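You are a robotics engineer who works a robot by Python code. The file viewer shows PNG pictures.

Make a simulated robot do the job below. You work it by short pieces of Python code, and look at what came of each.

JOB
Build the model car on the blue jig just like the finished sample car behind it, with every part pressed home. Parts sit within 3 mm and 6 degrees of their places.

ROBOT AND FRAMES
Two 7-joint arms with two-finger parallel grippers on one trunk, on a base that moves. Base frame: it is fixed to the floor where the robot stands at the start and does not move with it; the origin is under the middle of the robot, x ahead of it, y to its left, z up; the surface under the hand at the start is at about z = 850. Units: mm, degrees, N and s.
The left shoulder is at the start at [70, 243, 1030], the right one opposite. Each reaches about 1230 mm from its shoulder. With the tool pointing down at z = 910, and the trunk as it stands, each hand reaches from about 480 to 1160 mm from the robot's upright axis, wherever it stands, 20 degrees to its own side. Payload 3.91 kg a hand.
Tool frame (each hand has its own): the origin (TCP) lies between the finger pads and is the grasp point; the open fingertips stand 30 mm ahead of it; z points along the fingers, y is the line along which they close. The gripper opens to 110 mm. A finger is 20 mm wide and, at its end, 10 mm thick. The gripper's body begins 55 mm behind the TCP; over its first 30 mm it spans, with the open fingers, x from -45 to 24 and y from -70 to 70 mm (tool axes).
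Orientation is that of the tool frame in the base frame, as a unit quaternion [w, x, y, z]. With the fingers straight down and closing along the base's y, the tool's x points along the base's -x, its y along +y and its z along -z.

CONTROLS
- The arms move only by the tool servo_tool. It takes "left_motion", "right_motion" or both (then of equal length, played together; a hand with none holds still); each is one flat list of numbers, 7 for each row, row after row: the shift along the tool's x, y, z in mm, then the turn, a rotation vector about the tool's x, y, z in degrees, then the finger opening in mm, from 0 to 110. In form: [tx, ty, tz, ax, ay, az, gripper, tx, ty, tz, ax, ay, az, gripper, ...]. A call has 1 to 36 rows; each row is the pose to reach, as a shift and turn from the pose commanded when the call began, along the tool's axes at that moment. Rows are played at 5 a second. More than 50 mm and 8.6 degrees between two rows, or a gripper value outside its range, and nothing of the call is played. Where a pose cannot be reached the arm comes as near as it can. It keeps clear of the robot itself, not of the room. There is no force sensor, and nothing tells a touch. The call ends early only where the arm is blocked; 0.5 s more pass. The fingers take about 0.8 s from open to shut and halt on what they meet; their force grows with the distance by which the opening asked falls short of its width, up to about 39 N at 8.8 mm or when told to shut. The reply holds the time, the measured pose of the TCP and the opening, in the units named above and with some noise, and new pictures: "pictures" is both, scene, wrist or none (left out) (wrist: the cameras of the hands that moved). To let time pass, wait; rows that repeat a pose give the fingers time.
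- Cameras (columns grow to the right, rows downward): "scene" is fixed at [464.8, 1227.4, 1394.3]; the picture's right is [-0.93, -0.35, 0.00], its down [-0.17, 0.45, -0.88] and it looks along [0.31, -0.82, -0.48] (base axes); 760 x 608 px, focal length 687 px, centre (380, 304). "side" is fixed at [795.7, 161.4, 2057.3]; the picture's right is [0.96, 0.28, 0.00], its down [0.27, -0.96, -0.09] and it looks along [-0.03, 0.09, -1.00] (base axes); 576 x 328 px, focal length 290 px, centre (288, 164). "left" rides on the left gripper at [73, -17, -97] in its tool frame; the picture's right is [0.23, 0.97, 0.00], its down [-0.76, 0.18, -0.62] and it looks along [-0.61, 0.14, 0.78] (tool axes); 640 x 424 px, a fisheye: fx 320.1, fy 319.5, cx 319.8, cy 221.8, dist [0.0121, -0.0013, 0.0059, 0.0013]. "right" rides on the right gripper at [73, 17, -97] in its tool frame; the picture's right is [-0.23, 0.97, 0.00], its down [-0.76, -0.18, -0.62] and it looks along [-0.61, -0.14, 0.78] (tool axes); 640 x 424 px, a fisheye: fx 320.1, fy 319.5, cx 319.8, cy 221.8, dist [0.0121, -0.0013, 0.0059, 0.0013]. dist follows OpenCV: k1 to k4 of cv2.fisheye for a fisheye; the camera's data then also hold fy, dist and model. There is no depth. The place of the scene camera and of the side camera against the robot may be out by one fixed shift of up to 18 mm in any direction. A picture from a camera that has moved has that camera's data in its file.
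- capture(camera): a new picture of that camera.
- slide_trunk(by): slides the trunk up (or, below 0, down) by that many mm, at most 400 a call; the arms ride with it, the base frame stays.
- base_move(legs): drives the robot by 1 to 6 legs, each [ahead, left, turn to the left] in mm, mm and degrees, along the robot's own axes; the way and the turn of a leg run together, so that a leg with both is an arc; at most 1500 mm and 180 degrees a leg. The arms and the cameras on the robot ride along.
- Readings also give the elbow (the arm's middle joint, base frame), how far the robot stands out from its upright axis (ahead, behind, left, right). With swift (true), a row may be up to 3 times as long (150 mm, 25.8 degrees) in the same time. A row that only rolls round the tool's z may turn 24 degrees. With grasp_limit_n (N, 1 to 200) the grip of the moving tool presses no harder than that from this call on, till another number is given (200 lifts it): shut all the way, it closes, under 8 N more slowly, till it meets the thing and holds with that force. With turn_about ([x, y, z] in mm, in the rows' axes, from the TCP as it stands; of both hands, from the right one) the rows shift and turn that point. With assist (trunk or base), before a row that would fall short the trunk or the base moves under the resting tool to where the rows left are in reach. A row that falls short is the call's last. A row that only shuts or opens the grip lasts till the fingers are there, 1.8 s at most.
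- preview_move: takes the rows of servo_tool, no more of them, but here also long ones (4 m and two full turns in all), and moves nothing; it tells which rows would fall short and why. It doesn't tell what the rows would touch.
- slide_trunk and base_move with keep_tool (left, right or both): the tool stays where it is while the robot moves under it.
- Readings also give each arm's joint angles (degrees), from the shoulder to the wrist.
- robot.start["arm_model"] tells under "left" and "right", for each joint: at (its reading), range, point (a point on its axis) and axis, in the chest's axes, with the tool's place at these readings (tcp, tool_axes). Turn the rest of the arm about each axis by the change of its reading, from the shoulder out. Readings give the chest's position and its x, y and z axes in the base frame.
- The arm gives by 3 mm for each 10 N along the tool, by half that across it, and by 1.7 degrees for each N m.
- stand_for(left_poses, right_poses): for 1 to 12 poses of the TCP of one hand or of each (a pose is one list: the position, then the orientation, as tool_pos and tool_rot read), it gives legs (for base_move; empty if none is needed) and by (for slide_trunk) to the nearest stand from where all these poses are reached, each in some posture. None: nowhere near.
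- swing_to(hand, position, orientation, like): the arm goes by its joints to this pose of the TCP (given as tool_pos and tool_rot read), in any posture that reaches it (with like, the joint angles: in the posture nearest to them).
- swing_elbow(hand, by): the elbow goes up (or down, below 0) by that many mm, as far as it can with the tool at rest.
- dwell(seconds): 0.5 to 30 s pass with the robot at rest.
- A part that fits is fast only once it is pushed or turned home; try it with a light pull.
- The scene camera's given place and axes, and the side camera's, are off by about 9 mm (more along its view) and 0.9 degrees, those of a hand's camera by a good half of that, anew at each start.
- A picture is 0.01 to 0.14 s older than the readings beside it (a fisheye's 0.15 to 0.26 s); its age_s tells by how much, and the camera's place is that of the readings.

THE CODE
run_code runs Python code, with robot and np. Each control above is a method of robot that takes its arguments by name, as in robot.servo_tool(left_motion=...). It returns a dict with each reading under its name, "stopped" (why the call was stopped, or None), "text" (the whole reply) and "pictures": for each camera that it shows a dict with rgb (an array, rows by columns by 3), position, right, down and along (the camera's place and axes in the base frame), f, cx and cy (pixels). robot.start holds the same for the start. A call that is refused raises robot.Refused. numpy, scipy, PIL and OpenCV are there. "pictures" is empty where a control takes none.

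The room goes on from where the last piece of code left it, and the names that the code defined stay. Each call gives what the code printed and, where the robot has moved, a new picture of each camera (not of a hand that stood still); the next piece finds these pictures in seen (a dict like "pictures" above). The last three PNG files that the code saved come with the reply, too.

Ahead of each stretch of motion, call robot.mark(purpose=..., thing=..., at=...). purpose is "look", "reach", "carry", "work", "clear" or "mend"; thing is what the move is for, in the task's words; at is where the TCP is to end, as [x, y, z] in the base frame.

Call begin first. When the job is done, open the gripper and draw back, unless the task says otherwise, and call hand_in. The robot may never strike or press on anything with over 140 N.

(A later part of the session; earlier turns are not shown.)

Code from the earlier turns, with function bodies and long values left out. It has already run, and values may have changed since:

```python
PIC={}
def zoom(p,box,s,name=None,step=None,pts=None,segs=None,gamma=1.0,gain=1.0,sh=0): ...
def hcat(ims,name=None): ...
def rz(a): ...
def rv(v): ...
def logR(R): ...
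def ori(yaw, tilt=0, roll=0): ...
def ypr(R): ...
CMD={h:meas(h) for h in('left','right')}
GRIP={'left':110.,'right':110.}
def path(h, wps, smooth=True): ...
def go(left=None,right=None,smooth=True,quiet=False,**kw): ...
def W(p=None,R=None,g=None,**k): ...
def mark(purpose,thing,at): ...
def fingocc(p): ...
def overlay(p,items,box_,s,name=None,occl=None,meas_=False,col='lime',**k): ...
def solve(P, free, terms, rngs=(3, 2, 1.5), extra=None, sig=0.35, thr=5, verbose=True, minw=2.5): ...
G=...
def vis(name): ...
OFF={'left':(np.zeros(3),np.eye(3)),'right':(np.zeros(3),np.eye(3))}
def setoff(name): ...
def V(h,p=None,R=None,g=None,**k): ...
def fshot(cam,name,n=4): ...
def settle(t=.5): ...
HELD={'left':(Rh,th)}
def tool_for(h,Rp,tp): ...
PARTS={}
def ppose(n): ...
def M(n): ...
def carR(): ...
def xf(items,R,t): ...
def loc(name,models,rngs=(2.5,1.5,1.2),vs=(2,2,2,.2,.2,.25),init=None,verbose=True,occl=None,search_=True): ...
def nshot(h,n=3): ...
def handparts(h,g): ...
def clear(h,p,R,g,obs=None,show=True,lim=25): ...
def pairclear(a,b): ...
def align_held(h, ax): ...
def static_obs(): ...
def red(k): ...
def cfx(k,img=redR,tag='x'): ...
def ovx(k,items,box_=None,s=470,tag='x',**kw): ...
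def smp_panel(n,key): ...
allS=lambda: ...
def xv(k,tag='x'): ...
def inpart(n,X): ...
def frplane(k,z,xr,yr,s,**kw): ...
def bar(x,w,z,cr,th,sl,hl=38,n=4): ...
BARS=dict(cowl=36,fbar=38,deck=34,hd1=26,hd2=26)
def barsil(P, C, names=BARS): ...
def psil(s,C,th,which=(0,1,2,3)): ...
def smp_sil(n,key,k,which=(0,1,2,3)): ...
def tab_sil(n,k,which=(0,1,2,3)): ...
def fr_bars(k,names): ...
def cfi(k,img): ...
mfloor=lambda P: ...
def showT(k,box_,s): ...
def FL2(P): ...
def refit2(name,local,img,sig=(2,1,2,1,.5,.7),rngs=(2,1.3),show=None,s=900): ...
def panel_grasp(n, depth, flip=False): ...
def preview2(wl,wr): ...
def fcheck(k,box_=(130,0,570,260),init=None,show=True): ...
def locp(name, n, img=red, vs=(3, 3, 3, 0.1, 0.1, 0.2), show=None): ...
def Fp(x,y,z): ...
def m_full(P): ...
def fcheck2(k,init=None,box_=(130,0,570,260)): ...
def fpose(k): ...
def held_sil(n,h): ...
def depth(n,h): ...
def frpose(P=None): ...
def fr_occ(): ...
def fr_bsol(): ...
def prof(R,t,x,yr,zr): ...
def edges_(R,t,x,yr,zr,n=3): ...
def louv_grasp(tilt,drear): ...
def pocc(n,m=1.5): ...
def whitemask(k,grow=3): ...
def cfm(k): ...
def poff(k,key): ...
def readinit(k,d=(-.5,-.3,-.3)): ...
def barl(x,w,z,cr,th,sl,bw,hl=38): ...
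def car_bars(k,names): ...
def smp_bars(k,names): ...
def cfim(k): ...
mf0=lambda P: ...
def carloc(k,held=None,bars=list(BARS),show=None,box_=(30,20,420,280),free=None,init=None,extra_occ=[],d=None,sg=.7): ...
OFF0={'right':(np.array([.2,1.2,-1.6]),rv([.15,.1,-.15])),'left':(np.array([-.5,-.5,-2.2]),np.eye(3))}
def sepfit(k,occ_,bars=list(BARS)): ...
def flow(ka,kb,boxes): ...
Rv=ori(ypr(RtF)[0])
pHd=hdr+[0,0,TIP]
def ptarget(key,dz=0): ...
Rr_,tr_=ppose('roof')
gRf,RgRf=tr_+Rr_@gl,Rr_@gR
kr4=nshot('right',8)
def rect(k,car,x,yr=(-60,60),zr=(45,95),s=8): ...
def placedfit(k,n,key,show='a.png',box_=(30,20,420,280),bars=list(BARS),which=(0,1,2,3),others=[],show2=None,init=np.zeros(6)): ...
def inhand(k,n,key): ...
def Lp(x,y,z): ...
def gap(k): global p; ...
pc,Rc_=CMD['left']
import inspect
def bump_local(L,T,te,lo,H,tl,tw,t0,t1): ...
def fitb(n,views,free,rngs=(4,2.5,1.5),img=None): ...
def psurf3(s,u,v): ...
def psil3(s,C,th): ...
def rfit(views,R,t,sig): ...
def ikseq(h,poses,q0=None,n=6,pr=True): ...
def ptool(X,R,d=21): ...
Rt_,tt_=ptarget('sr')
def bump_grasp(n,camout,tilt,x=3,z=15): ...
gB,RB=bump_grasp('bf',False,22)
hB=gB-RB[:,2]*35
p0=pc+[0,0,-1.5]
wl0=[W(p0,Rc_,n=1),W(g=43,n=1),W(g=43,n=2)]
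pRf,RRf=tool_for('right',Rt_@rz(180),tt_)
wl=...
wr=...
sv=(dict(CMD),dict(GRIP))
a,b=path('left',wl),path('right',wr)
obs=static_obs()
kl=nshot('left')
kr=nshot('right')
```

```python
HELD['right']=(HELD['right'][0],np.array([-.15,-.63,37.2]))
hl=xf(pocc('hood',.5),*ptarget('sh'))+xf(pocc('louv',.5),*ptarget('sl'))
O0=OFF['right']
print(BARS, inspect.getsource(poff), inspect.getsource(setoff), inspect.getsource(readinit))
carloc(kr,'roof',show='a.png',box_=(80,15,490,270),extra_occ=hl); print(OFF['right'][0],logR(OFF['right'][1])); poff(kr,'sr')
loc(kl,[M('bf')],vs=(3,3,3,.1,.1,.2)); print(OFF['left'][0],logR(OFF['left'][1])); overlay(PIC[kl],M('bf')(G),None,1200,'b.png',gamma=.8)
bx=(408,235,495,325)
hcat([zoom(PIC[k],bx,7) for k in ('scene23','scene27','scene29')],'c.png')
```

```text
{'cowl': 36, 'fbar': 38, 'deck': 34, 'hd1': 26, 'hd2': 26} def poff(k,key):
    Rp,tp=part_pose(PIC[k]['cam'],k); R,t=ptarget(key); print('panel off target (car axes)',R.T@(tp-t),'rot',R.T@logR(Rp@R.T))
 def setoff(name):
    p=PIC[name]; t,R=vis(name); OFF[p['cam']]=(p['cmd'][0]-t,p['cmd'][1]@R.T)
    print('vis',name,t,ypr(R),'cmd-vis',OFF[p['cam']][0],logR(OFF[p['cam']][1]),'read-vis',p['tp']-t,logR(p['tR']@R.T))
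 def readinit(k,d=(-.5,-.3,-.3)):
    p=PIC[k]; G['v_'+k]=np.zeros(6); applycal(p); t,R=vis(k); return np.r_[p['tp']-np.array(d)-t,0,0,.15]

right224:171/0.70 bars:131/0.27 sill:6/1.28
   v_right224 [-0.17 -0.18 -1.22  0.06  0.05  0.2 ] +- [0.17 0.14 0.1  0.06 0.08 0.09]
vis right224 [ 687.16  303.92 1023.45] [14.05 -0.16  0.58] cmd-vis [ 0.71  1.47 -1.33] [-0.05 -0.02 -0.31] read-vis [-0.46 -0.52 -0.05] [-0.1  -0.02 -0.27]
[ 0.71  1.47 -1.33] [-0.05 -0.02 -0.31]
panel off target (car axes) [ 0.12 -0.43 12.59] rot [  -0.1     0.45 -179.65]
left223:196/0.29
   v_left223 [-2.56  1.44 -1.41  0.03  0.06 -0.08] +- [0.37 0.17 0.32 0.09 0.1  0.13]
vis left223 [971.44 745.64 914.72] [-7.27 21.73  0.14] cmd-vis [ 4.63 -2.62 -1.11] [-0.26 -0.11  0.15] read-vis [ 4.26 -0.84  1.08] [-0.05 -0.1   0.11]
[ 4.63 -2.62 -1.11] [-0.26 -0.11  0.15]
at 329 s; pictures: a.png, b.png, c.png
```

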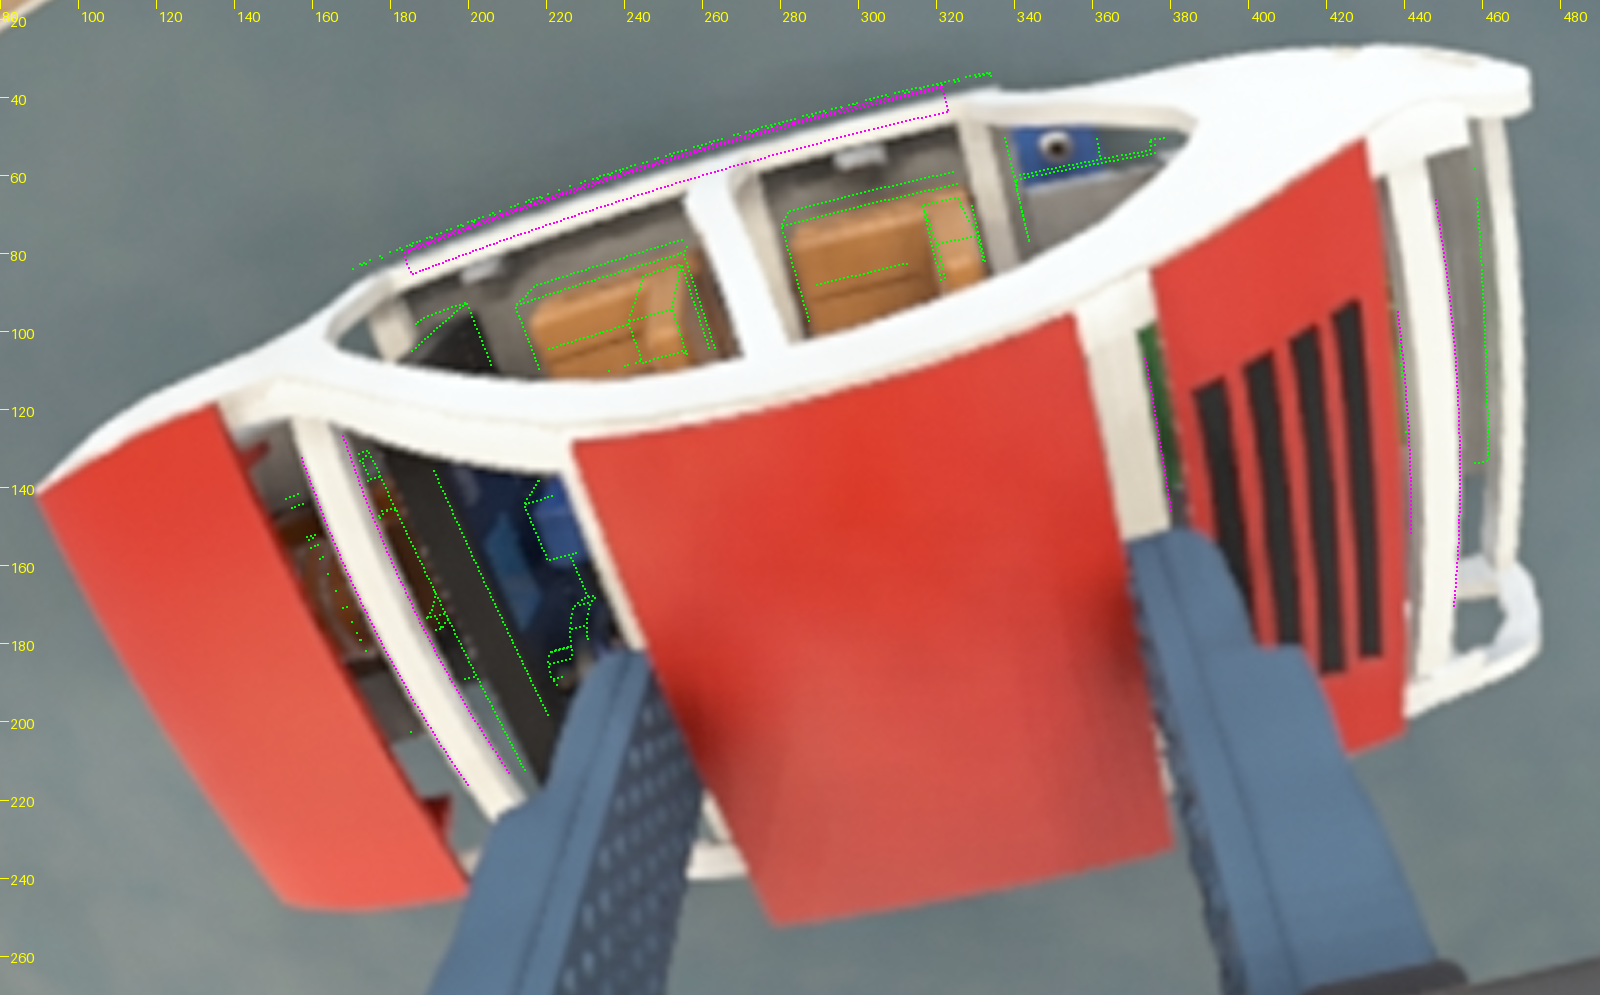

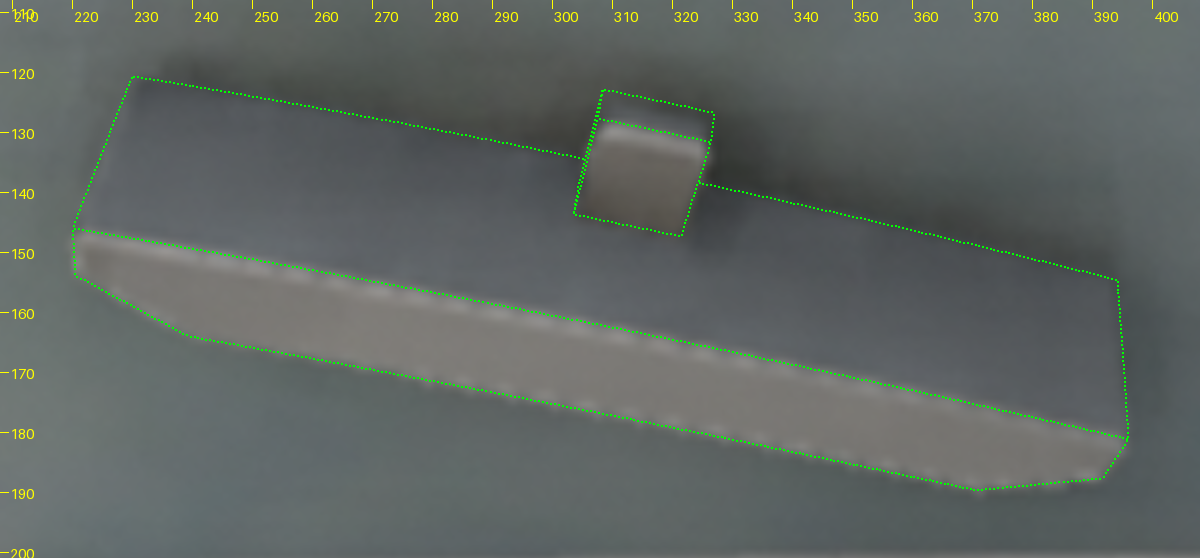

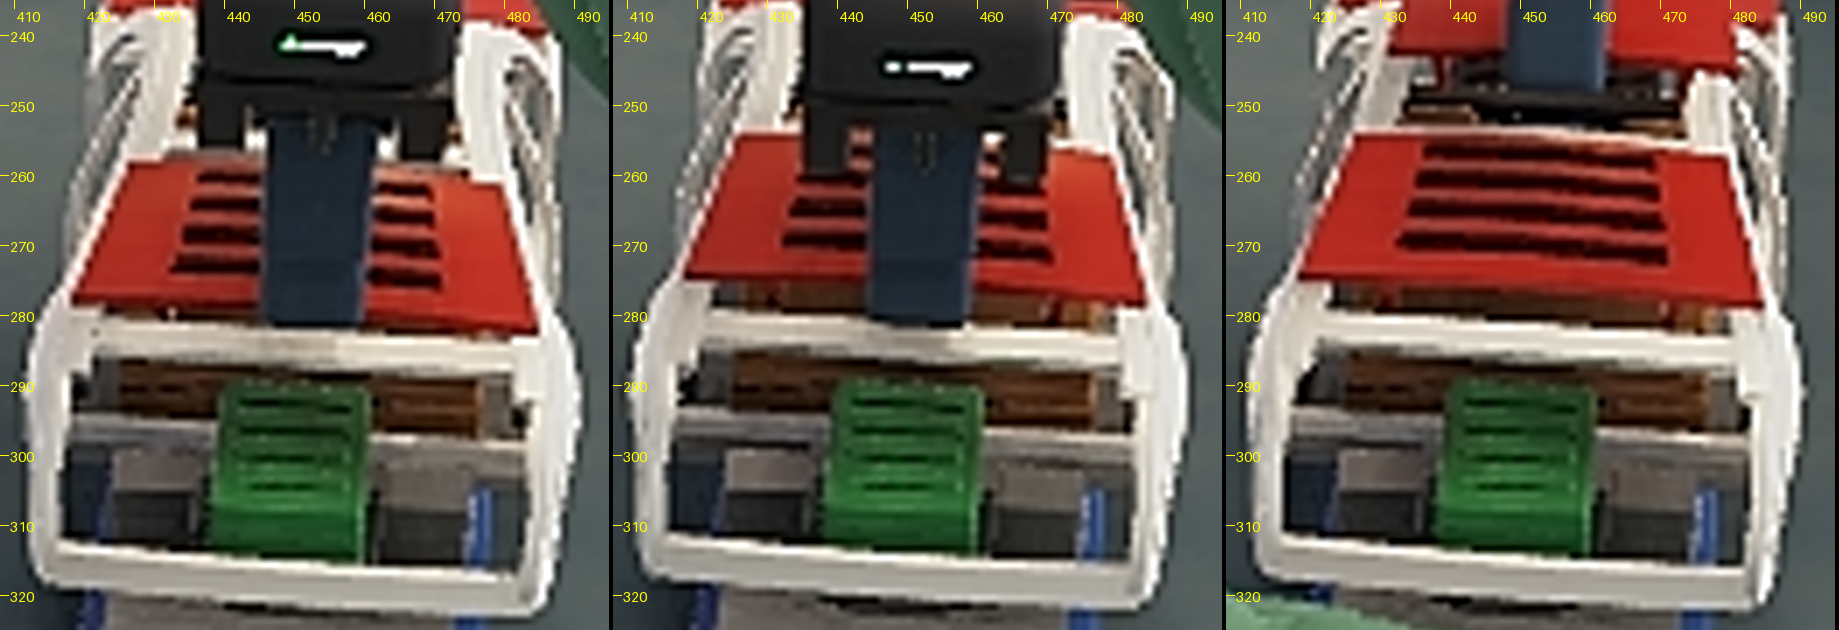

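```python
v=G['v_'+kr].copy(); v[:3]+=carR()@np.array([0,-2.8,0])
carloc(kr,'roof',show='a.png',box_=(80,15,490,270),extra_occ=hl,init=v,sg=2.5); poff(kr,'sr')
flow('scene23','scene29',[(410,284,424,316),(476,284,492,322),(424,311,476,321),(424,280,442,287),(462,281,480,289)])
```

```text
right224:228/0.61 bars:124/0.21 sill:50/0.48
   v_right224 [-2.33 -0.69 -1.33  0.07 -0.02  0.24] +- [0.16 0.14 0.09 0.07 0.08 0.07]
vis right224 [ 684.99  303.41 1023.35] [14.09 -0.09  0.57] cmd-vis [ 2.88  1.98 -1.22] [-0.06  0.05 -0.35] read-vis [ 1.71 -0.01  0.05] [-0.1   0.05 -0.3 ]
panel off target (car axes) [ 0.1  -2.62 12.49] rot [  -0.08    0.56 -179.61]
(410, 284) [-0.36 -0.77] 0.982
(476, 284) [-0.59 -0.61] 0.985
(424, 311) [ 0.18 -0.89] 0.98
Traceback (most recent call last):
  File "code252", line 3, in <module>
    flow('scene23','scene29',[(410,284,424,316),(476,284,492,322),(424,311,476,321),(424,280,442,287),(462,281,480,289)])
    ~~~~^^^^^^^^^^^^^^^^^^^^^^^^^^^^^^^^^^^^^^^^^^^^^^^^^^^^^^^^^^^^^^^^^^^^^^^^^^^^^^^^^^^^^^^^^^^^^^^^^^^^^^^^^^^^^^^^^
  File "code208", line 9, in flow
    Wm=np.eye(2,3,dtype=np.float32); cc,Wm=cv2.findTransformECC(a[y0:y1,x0:x1],b[y0:y1,x0:x1],Wm,cv2.MOTION_TRANSLATION,(3,100,1e-5),None,3); print((x0,y0),Wm[:,2],round(cc,3))
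                                           ~~~~~~~~~~~~~~~~~~~~^^^^^^^^^^^^^^^^^^^^^^^^^^^^^^^^^^^^^^^^^^^^^^^^^^^^^^^^^^^^^^^^^^^^^^^^^^^^^
cv2.error: OpenCV(4.12.0) /io/opencv/modules/video/src/ecc.cpp:574: error: (-7:Iterations do not converge) NaN encountered. in function 'findTransformECC'
at 329 s; pictures: a.png
```

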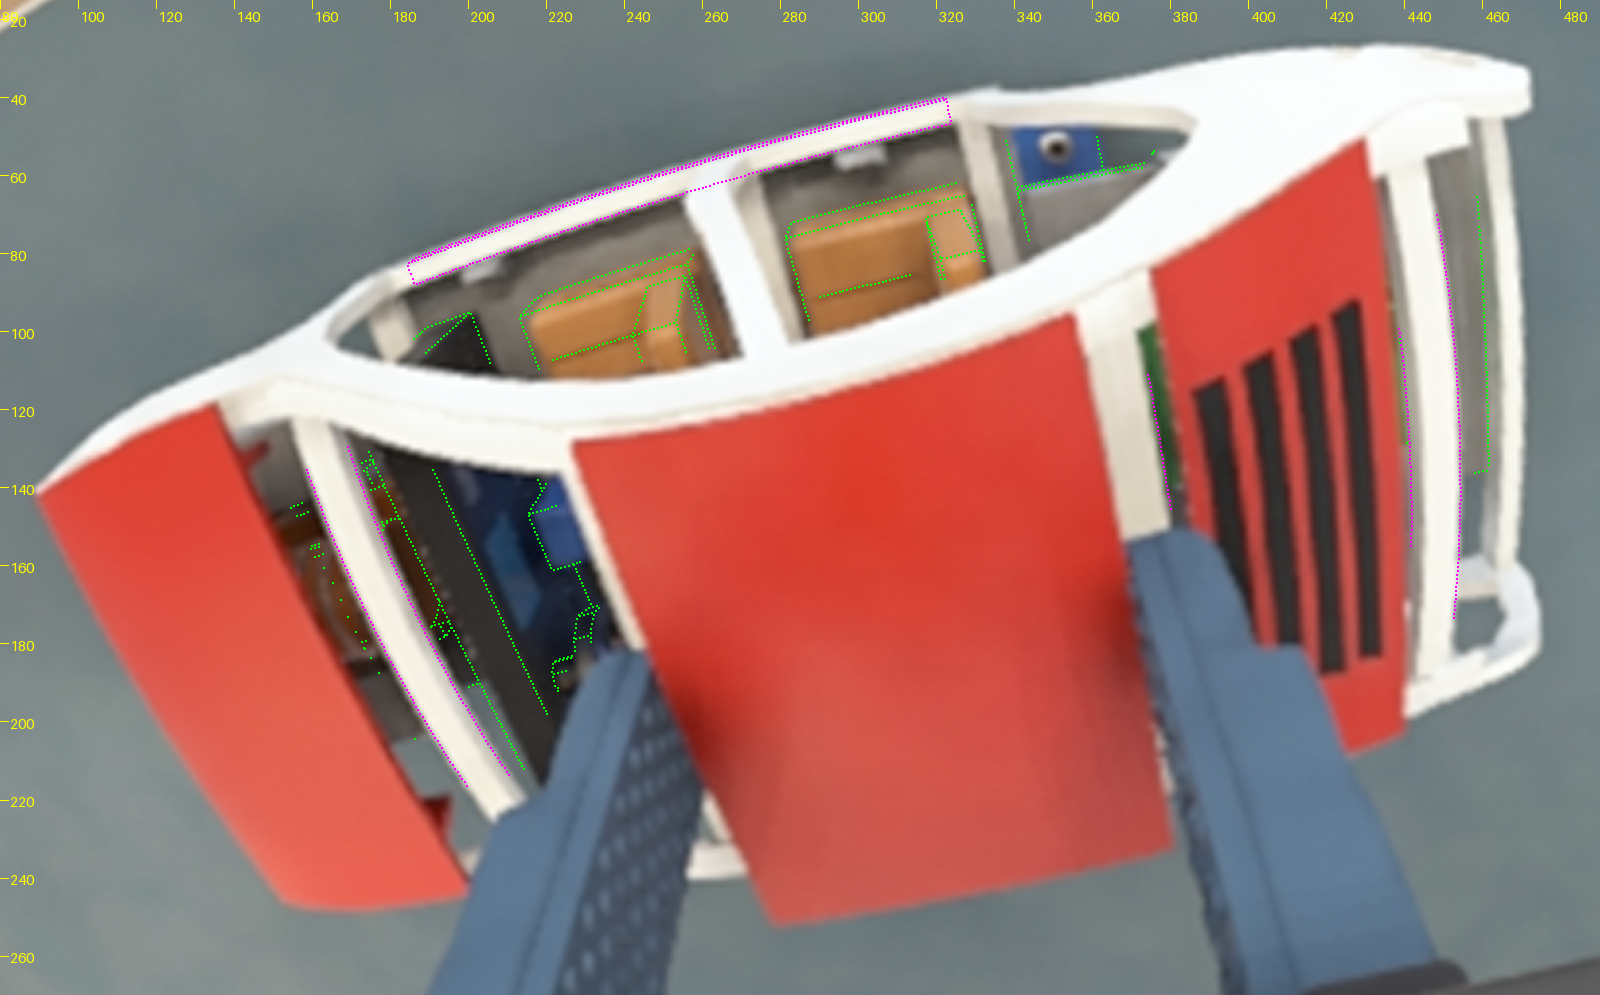

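```python
OFF['right']=(OFF['right'][0]+carR()[:,1]*.3,OFF['right'][1])
pRf,RRf=tool_for('right',Rt_@rz(180),tt_); RRf=ori(ypr(RRf)[0],0,0.3); 
mark('carry','roof',pRf)
gB,RB=bump_grasp('bf',False,22,z=15.5)
go(left=[V('left',gB,RB,110,v=9)],right=[V('right',pRf+[0,0,6],RRf,v=5),V('right',pRf+[0,0,.8],RRf,v=2.2)]); settle()
kl=nshot('left'); kr=nshot('right'); print(kl,kr)
O0=OFF['right']; H0=HELD['right']
refit2(kr,held_sil('roof','right'),red); HELD['right']=H0
carloc(kr,'roof',show='a.png',box_=(60,5,500,270),extra_occ=hl,d=(1.9,0,0),sg=1.5); poff(kr,'sr'); OFF['right']=O0
O1=OFF['left']; loc(kl,[M('bf')],vs=(4,4,4,.1,.1,.2),init=G['v_left223']); overlay(PIC[kl],M('bf')(G),(130,80,500,280),1200,'b.png',gamma=.8); print(gB)
```

```text
left [992.6 739.5 886.2] [-6.47 21.96 -0.38] w 109.5 | err [-0.82 -0.41  2.94] [-0.09  0.18  0.2 ] | q [ 100.   70. -100.   74.   94.  -69.   -3.]
right [ 691.4  305.3 1013.2] [13.44 -0.27  0.61] w 55.9 | err [ 0.5  -0.97  2.76] [0.3  0.29 0.08] | q [102.  -1. -82.  97. -77.  96. -94.]
left225 right226
right226:142/0.16
   h [-0.44 -0.14  0.48 -0.06  0.18  0.02] +- [0.12 0.08 0.19 0.31 0.17 0.11]
held [-0.59 -0.77 37.68]
right226:264/0.68 bars:149/0.26 sill:53/0.70
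   v_right226 [-1.13 -1.    0.38  0.02 -0.02  0.2 ] +- [0.15 0.11 0.09 0.06 0.07 0.07]
vis right226 [ 688.67  305.91 1013.5 ] [13.59 -0.27  0.69] cmd-vis [ 2.23  0.36 -3.06] [-0.38 -0.3  -0.23] read-vis [ 2.73 -0.71 -0.3 ] [-0.08 -0.01 -0.15]
panel off target (car axes) [-1.53  1.45  2.64] rot [  0.28  -0.3  179.89]
left225:265/0.39
   v_left225 [-0.82  0.36 -0.42  0.02  0.09 -0.05] +- [0.17 0.1  0.13 0.08 0.09 0.12]
vis left225 [989.2  741.26 885.73] [-6.61 21.89 -0.3 ] cmd-vis [ 4.22 -1.35 -2.47] [ 0.01 -0.25 -0.08] read-vis [ 3.4  -1.76  0.47] [-0.08 -0.07  0.12]
[988.79 742.53 884.36]
at 332 s; pictures: scene, right, left, side, a.png, b.png
```

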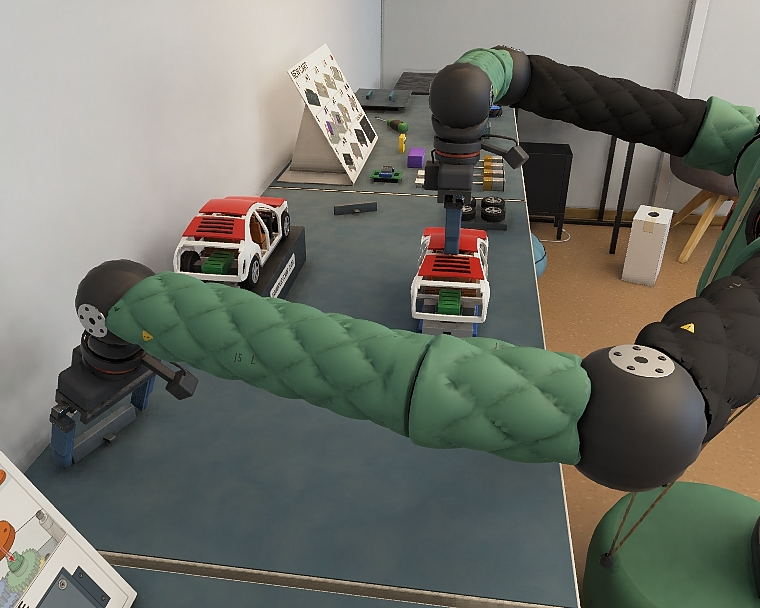

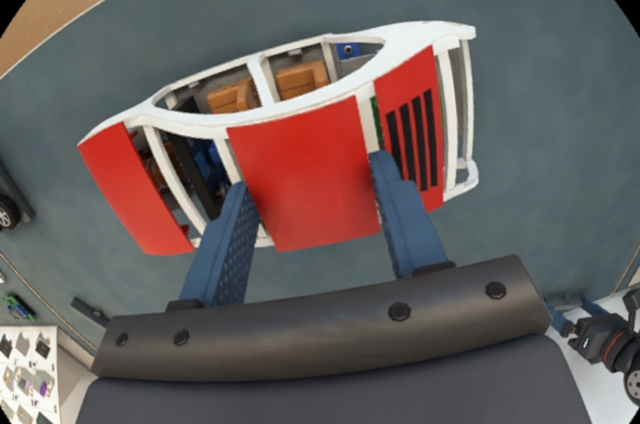

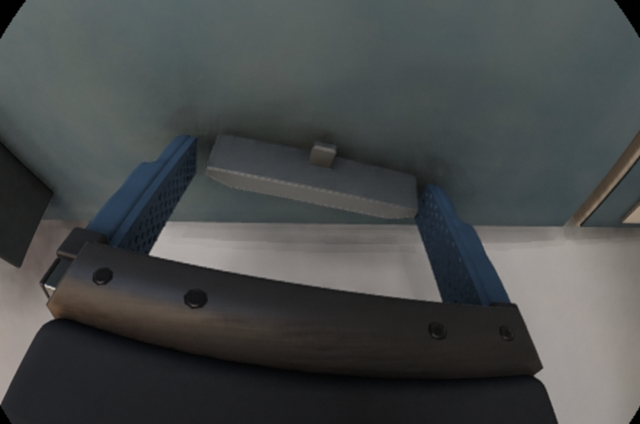

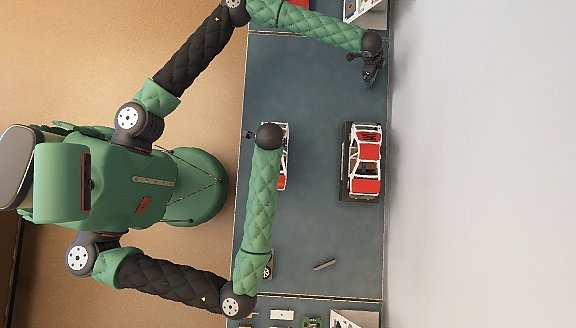

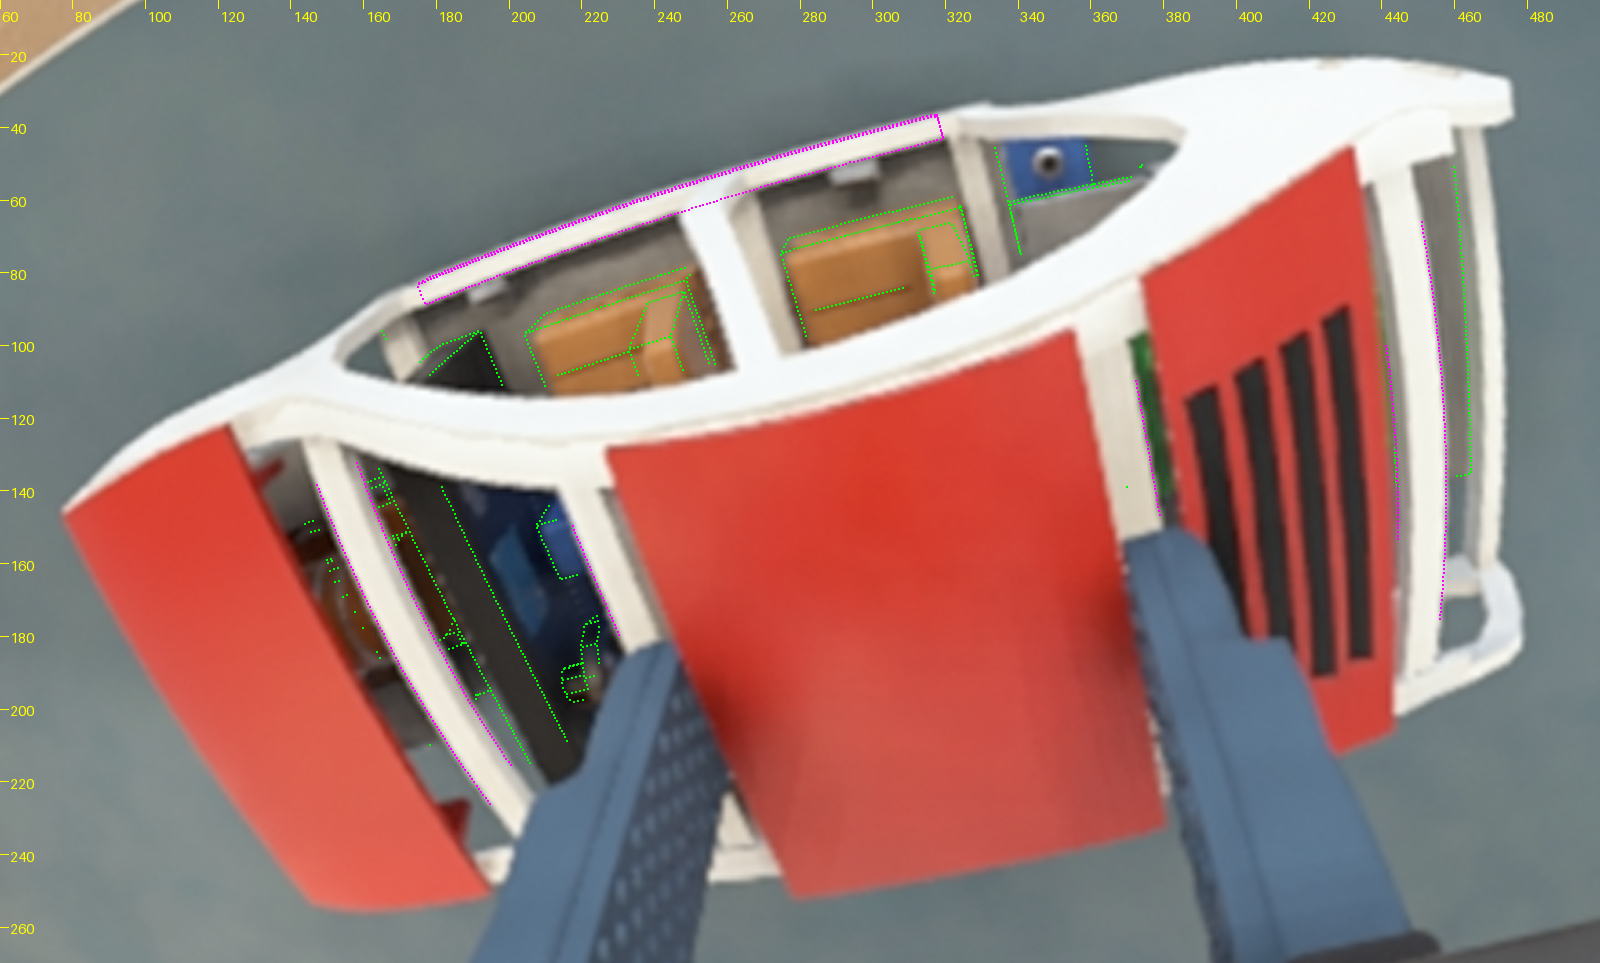

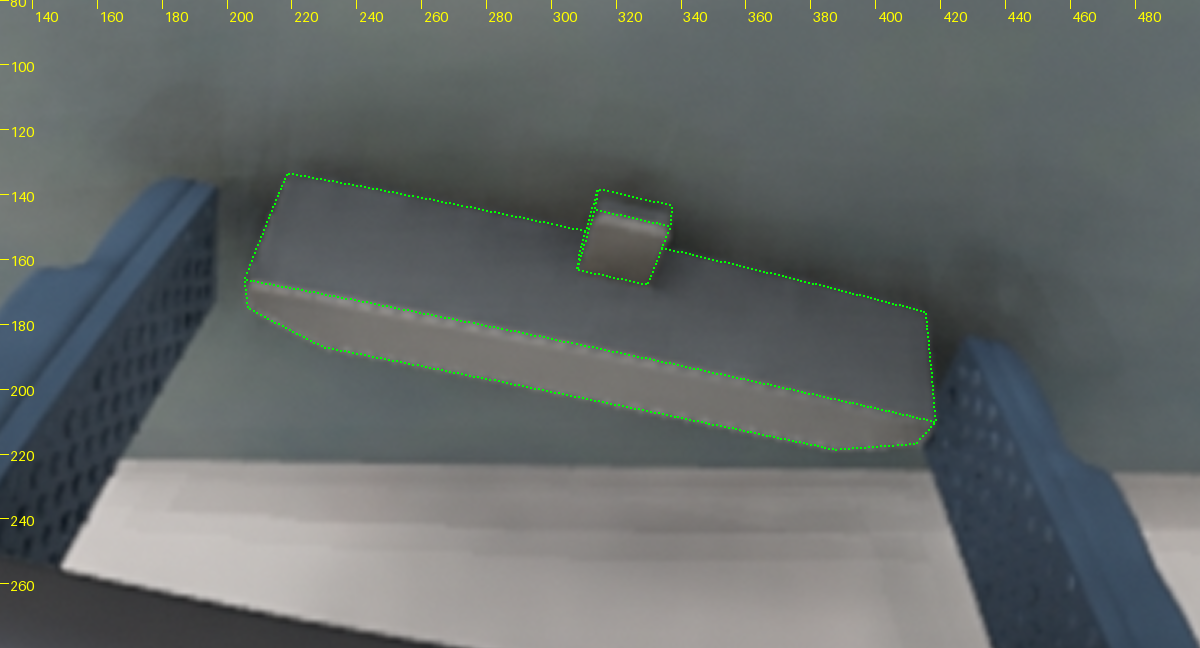

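```python
def pfit(k,n,key,oc=[],init=np.zeros(6),sig=(2,2,2,.3,.5,.5),which=(0,1,2,3)):
    R,t=ptarget(key); p=PIC[k]; C=(p['position']-t)@R; G['pf']=np.array(init,float)
    m=lambda P:xf(psil(P[n+'_s'],C,P['pth'][0],which),R@rv(P['pf'][3:]),t+R@P['pf'][:3])
    q=dict(p,rgbf=red(k)); q.pop('imask',None); solve(G,{'pf':(sig,np.array(init,float))},[(n,lambda P:q,m,fingocc(p)+oc)],(4,2.5,1.3)); return m(G)
for k in ('right224',kr):
    its=pfit(k,'hood','sh')+pfit(k,'louv','sl')+pfit(k,'roof','sr',init=[0,-2.6,12.5,0,0,0] if k=='right224' else [-1.5,1.4,2.6,0,0,0])
overlay(PIC[kr],its,(60,5,500,270),1600,'a.png')
fshot('scene','scene30',6); hcat([zoom(PIC[k],(405,215,500,325),7) for k in ('scene29','scene30')],'b.png')
```

```text
hood:119/0.24
   pf [ 0.44  0.61 -0.19  0.22 -0.06  0.09] +- [0.52 0.24 0.59 0.23 0.25 0.22]
louv:105/0.21
   pf [ 0.57 -1.34  5.67 -0.04  0.77 -0.03] +- [0.34 0.27 0.94 0.27 0.41 0.14]
roof:142/0.14
   pf [ 0.16 -2.23 11.97  0.3   0.18  0.36] +- [0.07 0.11 0.18 0.15 0.27 0.11]
hood:126/0.18
   pf [ 0.42  0.68  0.26  0.08 -0.57  0.1 ] +- [0.49 0.21 0.52 0.22 0.23 0.22]
louv:112/0.20
   pf [ 0.08 -0.61  4.72 -0.01  0.62 -0.07] +- [0.34 0.23 0.88 0.27 0.41 0.13]
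roof:143/0.15
   pf [-1.4   1.89  2.14 -0.    0.3  -0.14] +- [0.07 0.11 0.18 0.15 0.27 0.11]
at 332 s; pictures: a.png, b.png
```

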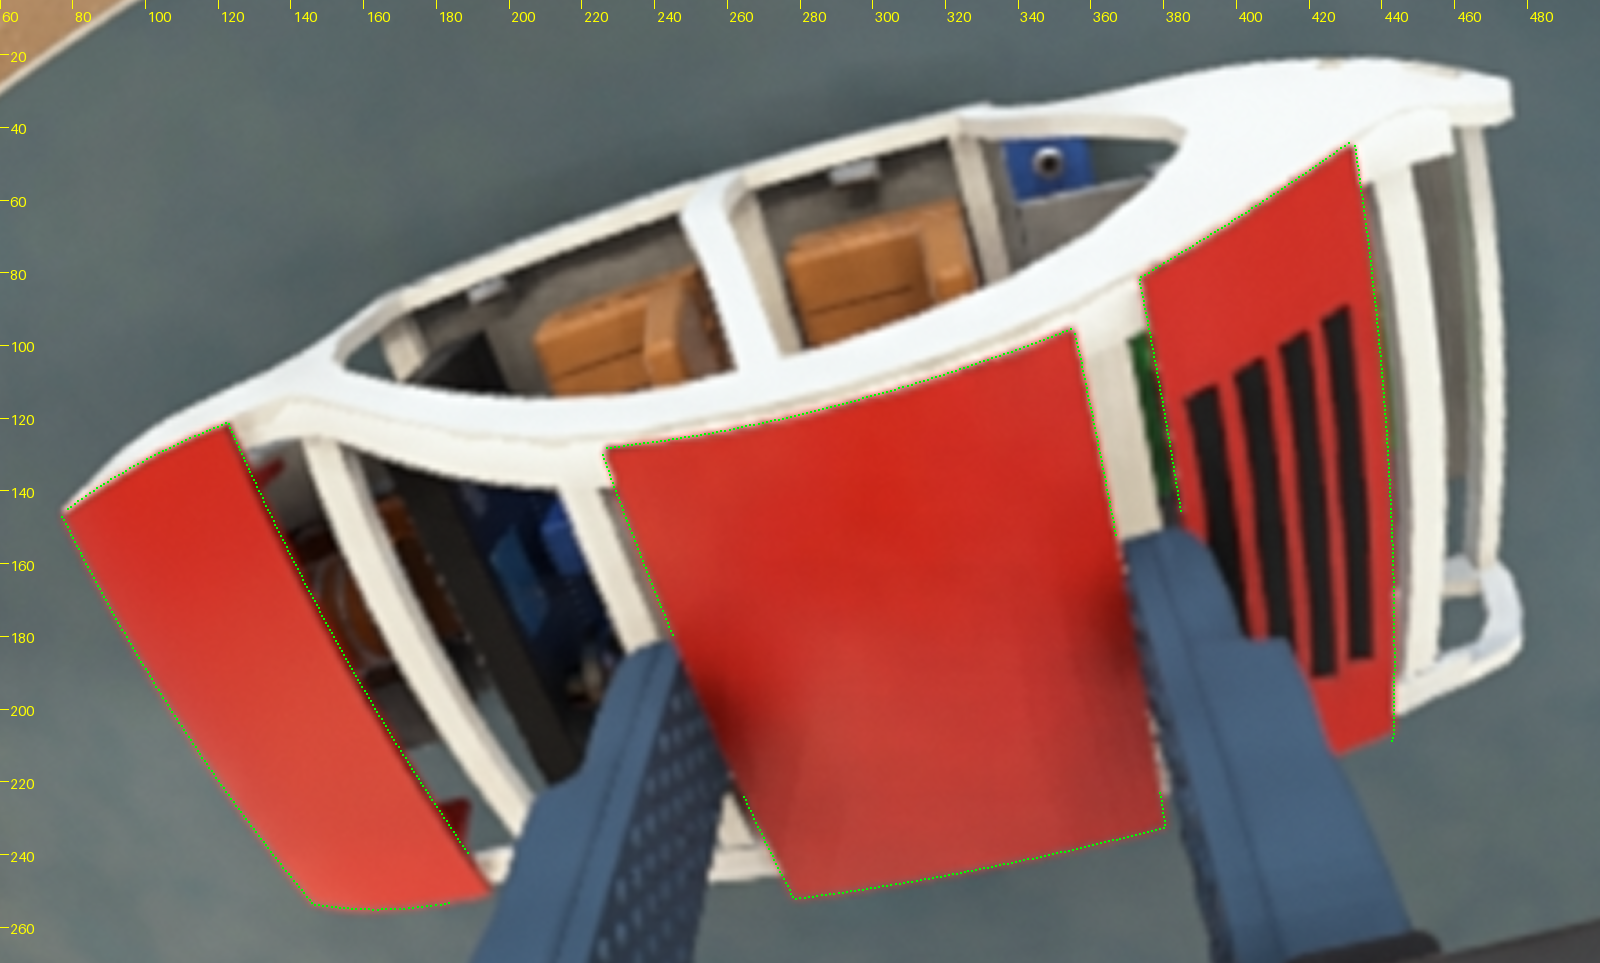

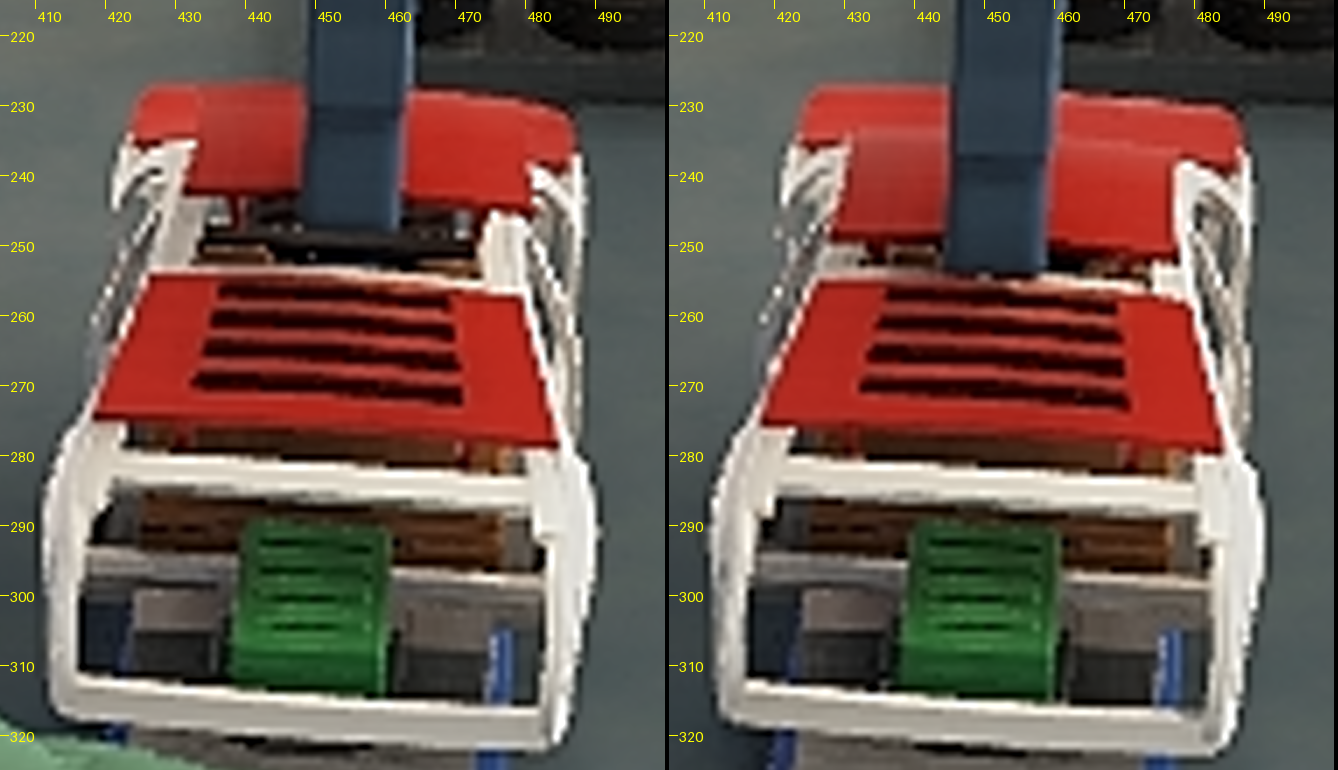

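```python
p,R=CMD['right']; d=carR()@np.array([1.7,-.7,0])
mark('carry','roof',pRf)
go(left=[W(g=97,n=1),W(g=0,n=1),W(g=0,n=4)],right=[W(p+[0,0,1.8]+d*.5,n=1),W(p+[0,0,1.8]+d,n=1),W(p+d+[0,0,-1.2],n=3)],smooth=False); settle()
kl=nshot('left'); kr=nshot('right'); fshot('scene','scene31',6); print(kl,kr)
refit2(kr,held_sil('roof','right'),red); HELD['right']=H0
carloc(kr,'roof',show='a.png',box_=(60,5,500,270),extra_occ=hl,d=(2.5,-.5,-.2),sg=1.5); poff(kr,'sr'); OFF['right']=O0
hcat([zoom(PIC[k],(405,215,500,325),7) for k in ('scene30','scene31')],'b.png')
```

```text
left [993.2 739.9 888.2] [-6.62 22.43 -0.21] w 97.0 | err [-0.22 -0.01  4.94] [ 0.02 -0.3   0.11] | q [ 102.   70. -101.   74.   95.  -68.   -3.]
right [ 689.5  304.3 1010.9] [13.44 -0.21  0.14] w 55.9 | err [-1.13 -0.15  1.66] [-0.15  0.12  0.08] | q [102.  -1. -82.  97. -77.  96. -94.]
left227 right228
right228:142/0.14
   h [-0.23  0.01  0.31 -0.01  0.09 -0.03] +- [0.12 0.08 0.19 0.32 0.17 0.11]
held [-0.38 -0.62 37.51]
right228:276/0.60 bars:149/0.18 sill:52/1.30
   v_right228 [-2.49 -0.87  0.23 -0.03 -0.03  0.26] +- [0.14 0.11 0.08 0.06 0.07 0.07]
vis right228 [ 687.85  303.55 1012.4 ] [13.59 -0.17  0.24] cmd-vis [ 2.78  0.9  -3.16] [ 0.04 -0.1  -0.24] read-vis [ 1.75  0.75 -1.5 ] [-0.11  0.02 -0.15]
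panel off target (car axes) [0.86 0.14 1.53] rot [ -0.43  -0.44 179.89]
at 334 s; pictures: scene, left, side, a.png, b.png
```

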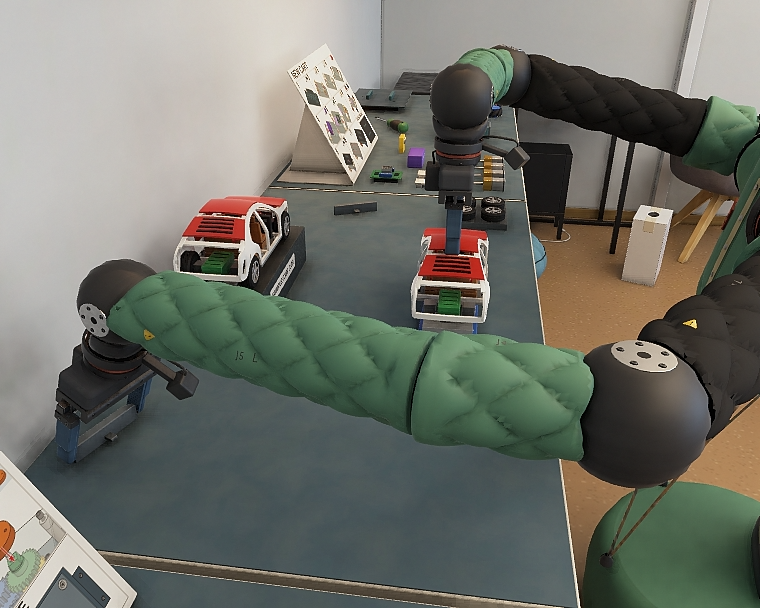

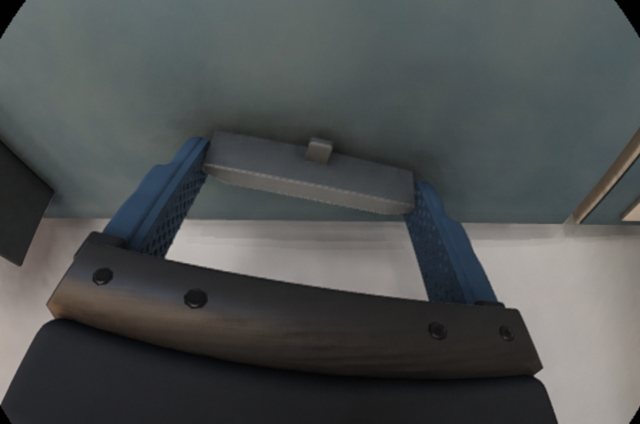

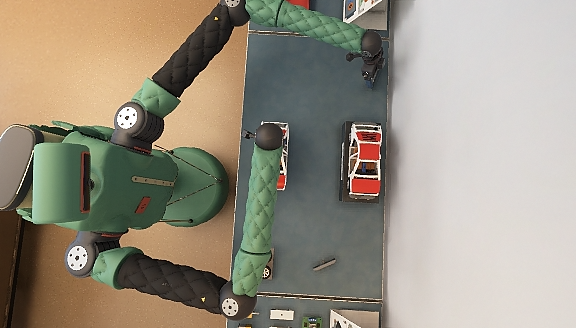

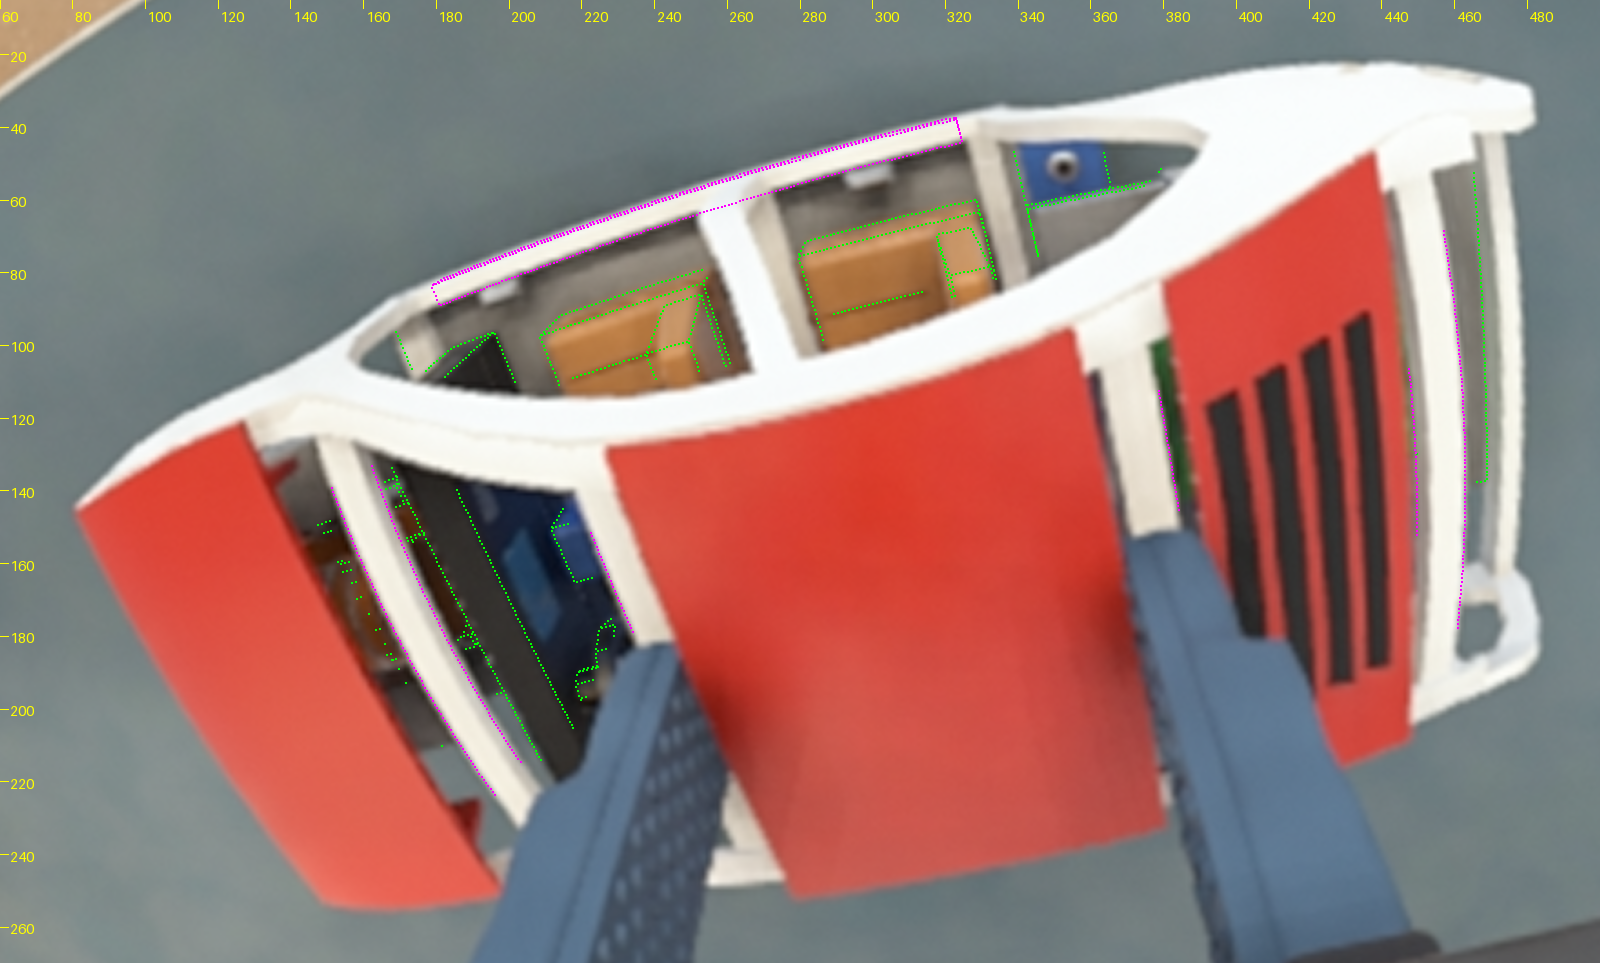

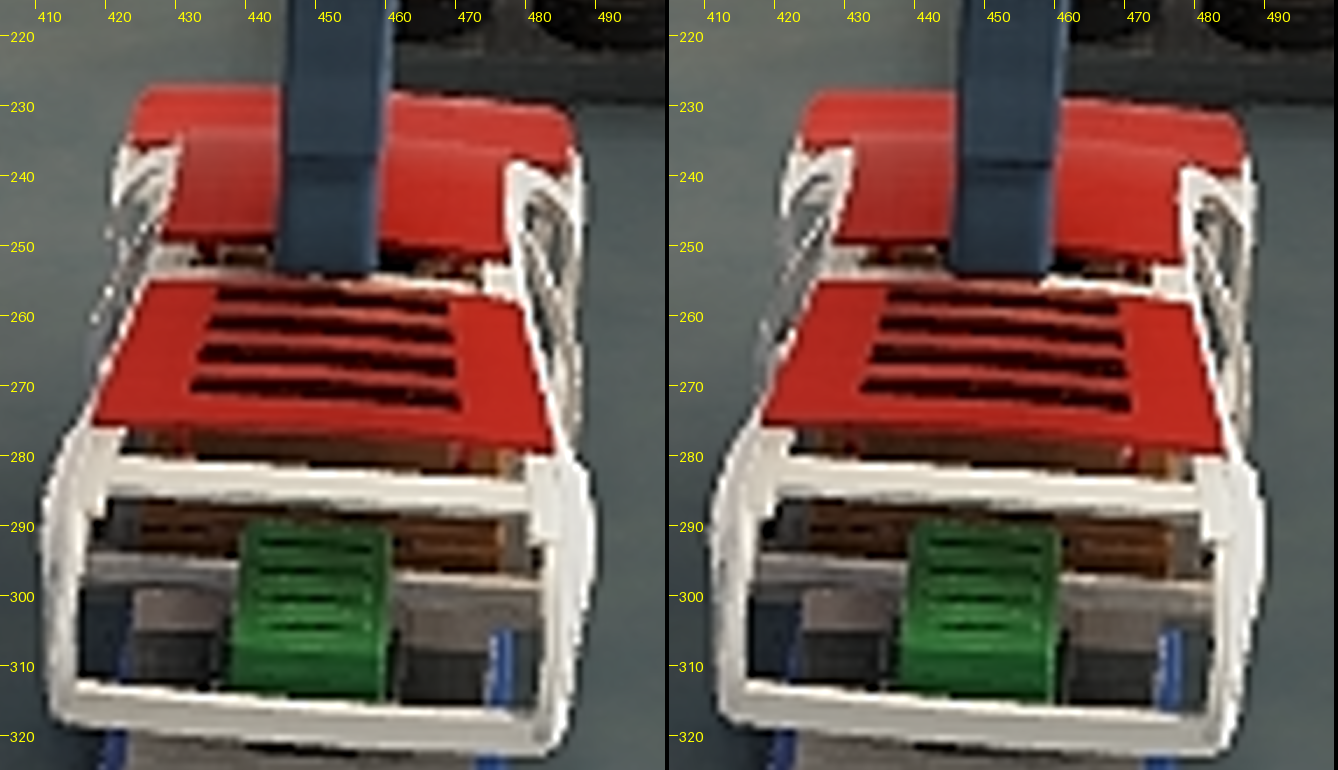

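```python
FB=[(410,284,424,316),(476,284,492,322),(412,308,432,321),(470,310,490,324),(436,288,462,312)]
def flow2(ka,kb,boxes):
    for b in boxes:
        try: flow(ka,kb,[b])
        except Exception as e: print(b,'fail')
for k in ('scene29','scene30','scene31'): print(k); flow2('scene23',k,FB)
print('hood'); flow2('scene29','scene31',[(419,224,432,246),(478,226,491,248)])
print(pHd,ypr(Rv),(pHd-G['car'][:3])@carR())
Rb,tb=ppose('bf'); t_,R_=vis('left225'); HELD['left']=(R_.T@Rb,R_.T@(tb-t_)+[0,0,1.5]); HELD['left'][1][1]=0; align_held('left',1)
bl=lambda P:PARTS['bf']['local'](P)
refit2(kl,bl,None,sig=(2,1,2,.5,3,.5),rngs=(3,2,1.3),show=(170,100,470,250),s=1400)
```

```text
scene29
(410, 284) [-0.36 -0.77] 0.982
(476, 284) [-0.59 -0.61] 0.985
(412, 308) [-0.55 -0.98] 0.993
(470, 310) [-0.57 -0.9 ] 0.977
(436, 288) [-0.01 -0.28] 0.922
scene30
(410, 284) [-0.54 -0.1 ] 0.982
(476, 284) [-0.82 -0.06] 0.988
(412, 308) [-0.72 -0.18] 0.991
(470, 310) [-0.75 -0.17] 0.983
(436, 288) [ 0.02 -0.18] 0.955
scene31
(410, 284) [-0.48 -0.04] 0.982
(476, 284) [-0.71  0.23] 0.983
(412, 308) [-0.61 -0.16] 0.992
(470, 310) [-0.72  0.17] 0.987
(436, 288) [-0.02 -0.05] 0.97
hood
(419, 224) [-0.07  0.65] 0.946
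(478, 226) [0.29 0.76] 0.806
[ 695.79  271.08 1011.78] [-166.11   -0.      0.  ] [  1.72   0.47 111.56]
left227:242/0.24
   h [ 1.33 -0.35 -0.96 -0.17 -0.55 -0.07] +- [0.18 0.13 0.31 0.33 0.25 0.2 ]
held [10.87 -0.35 35.86]
at 334 s; pictures: a.png
```

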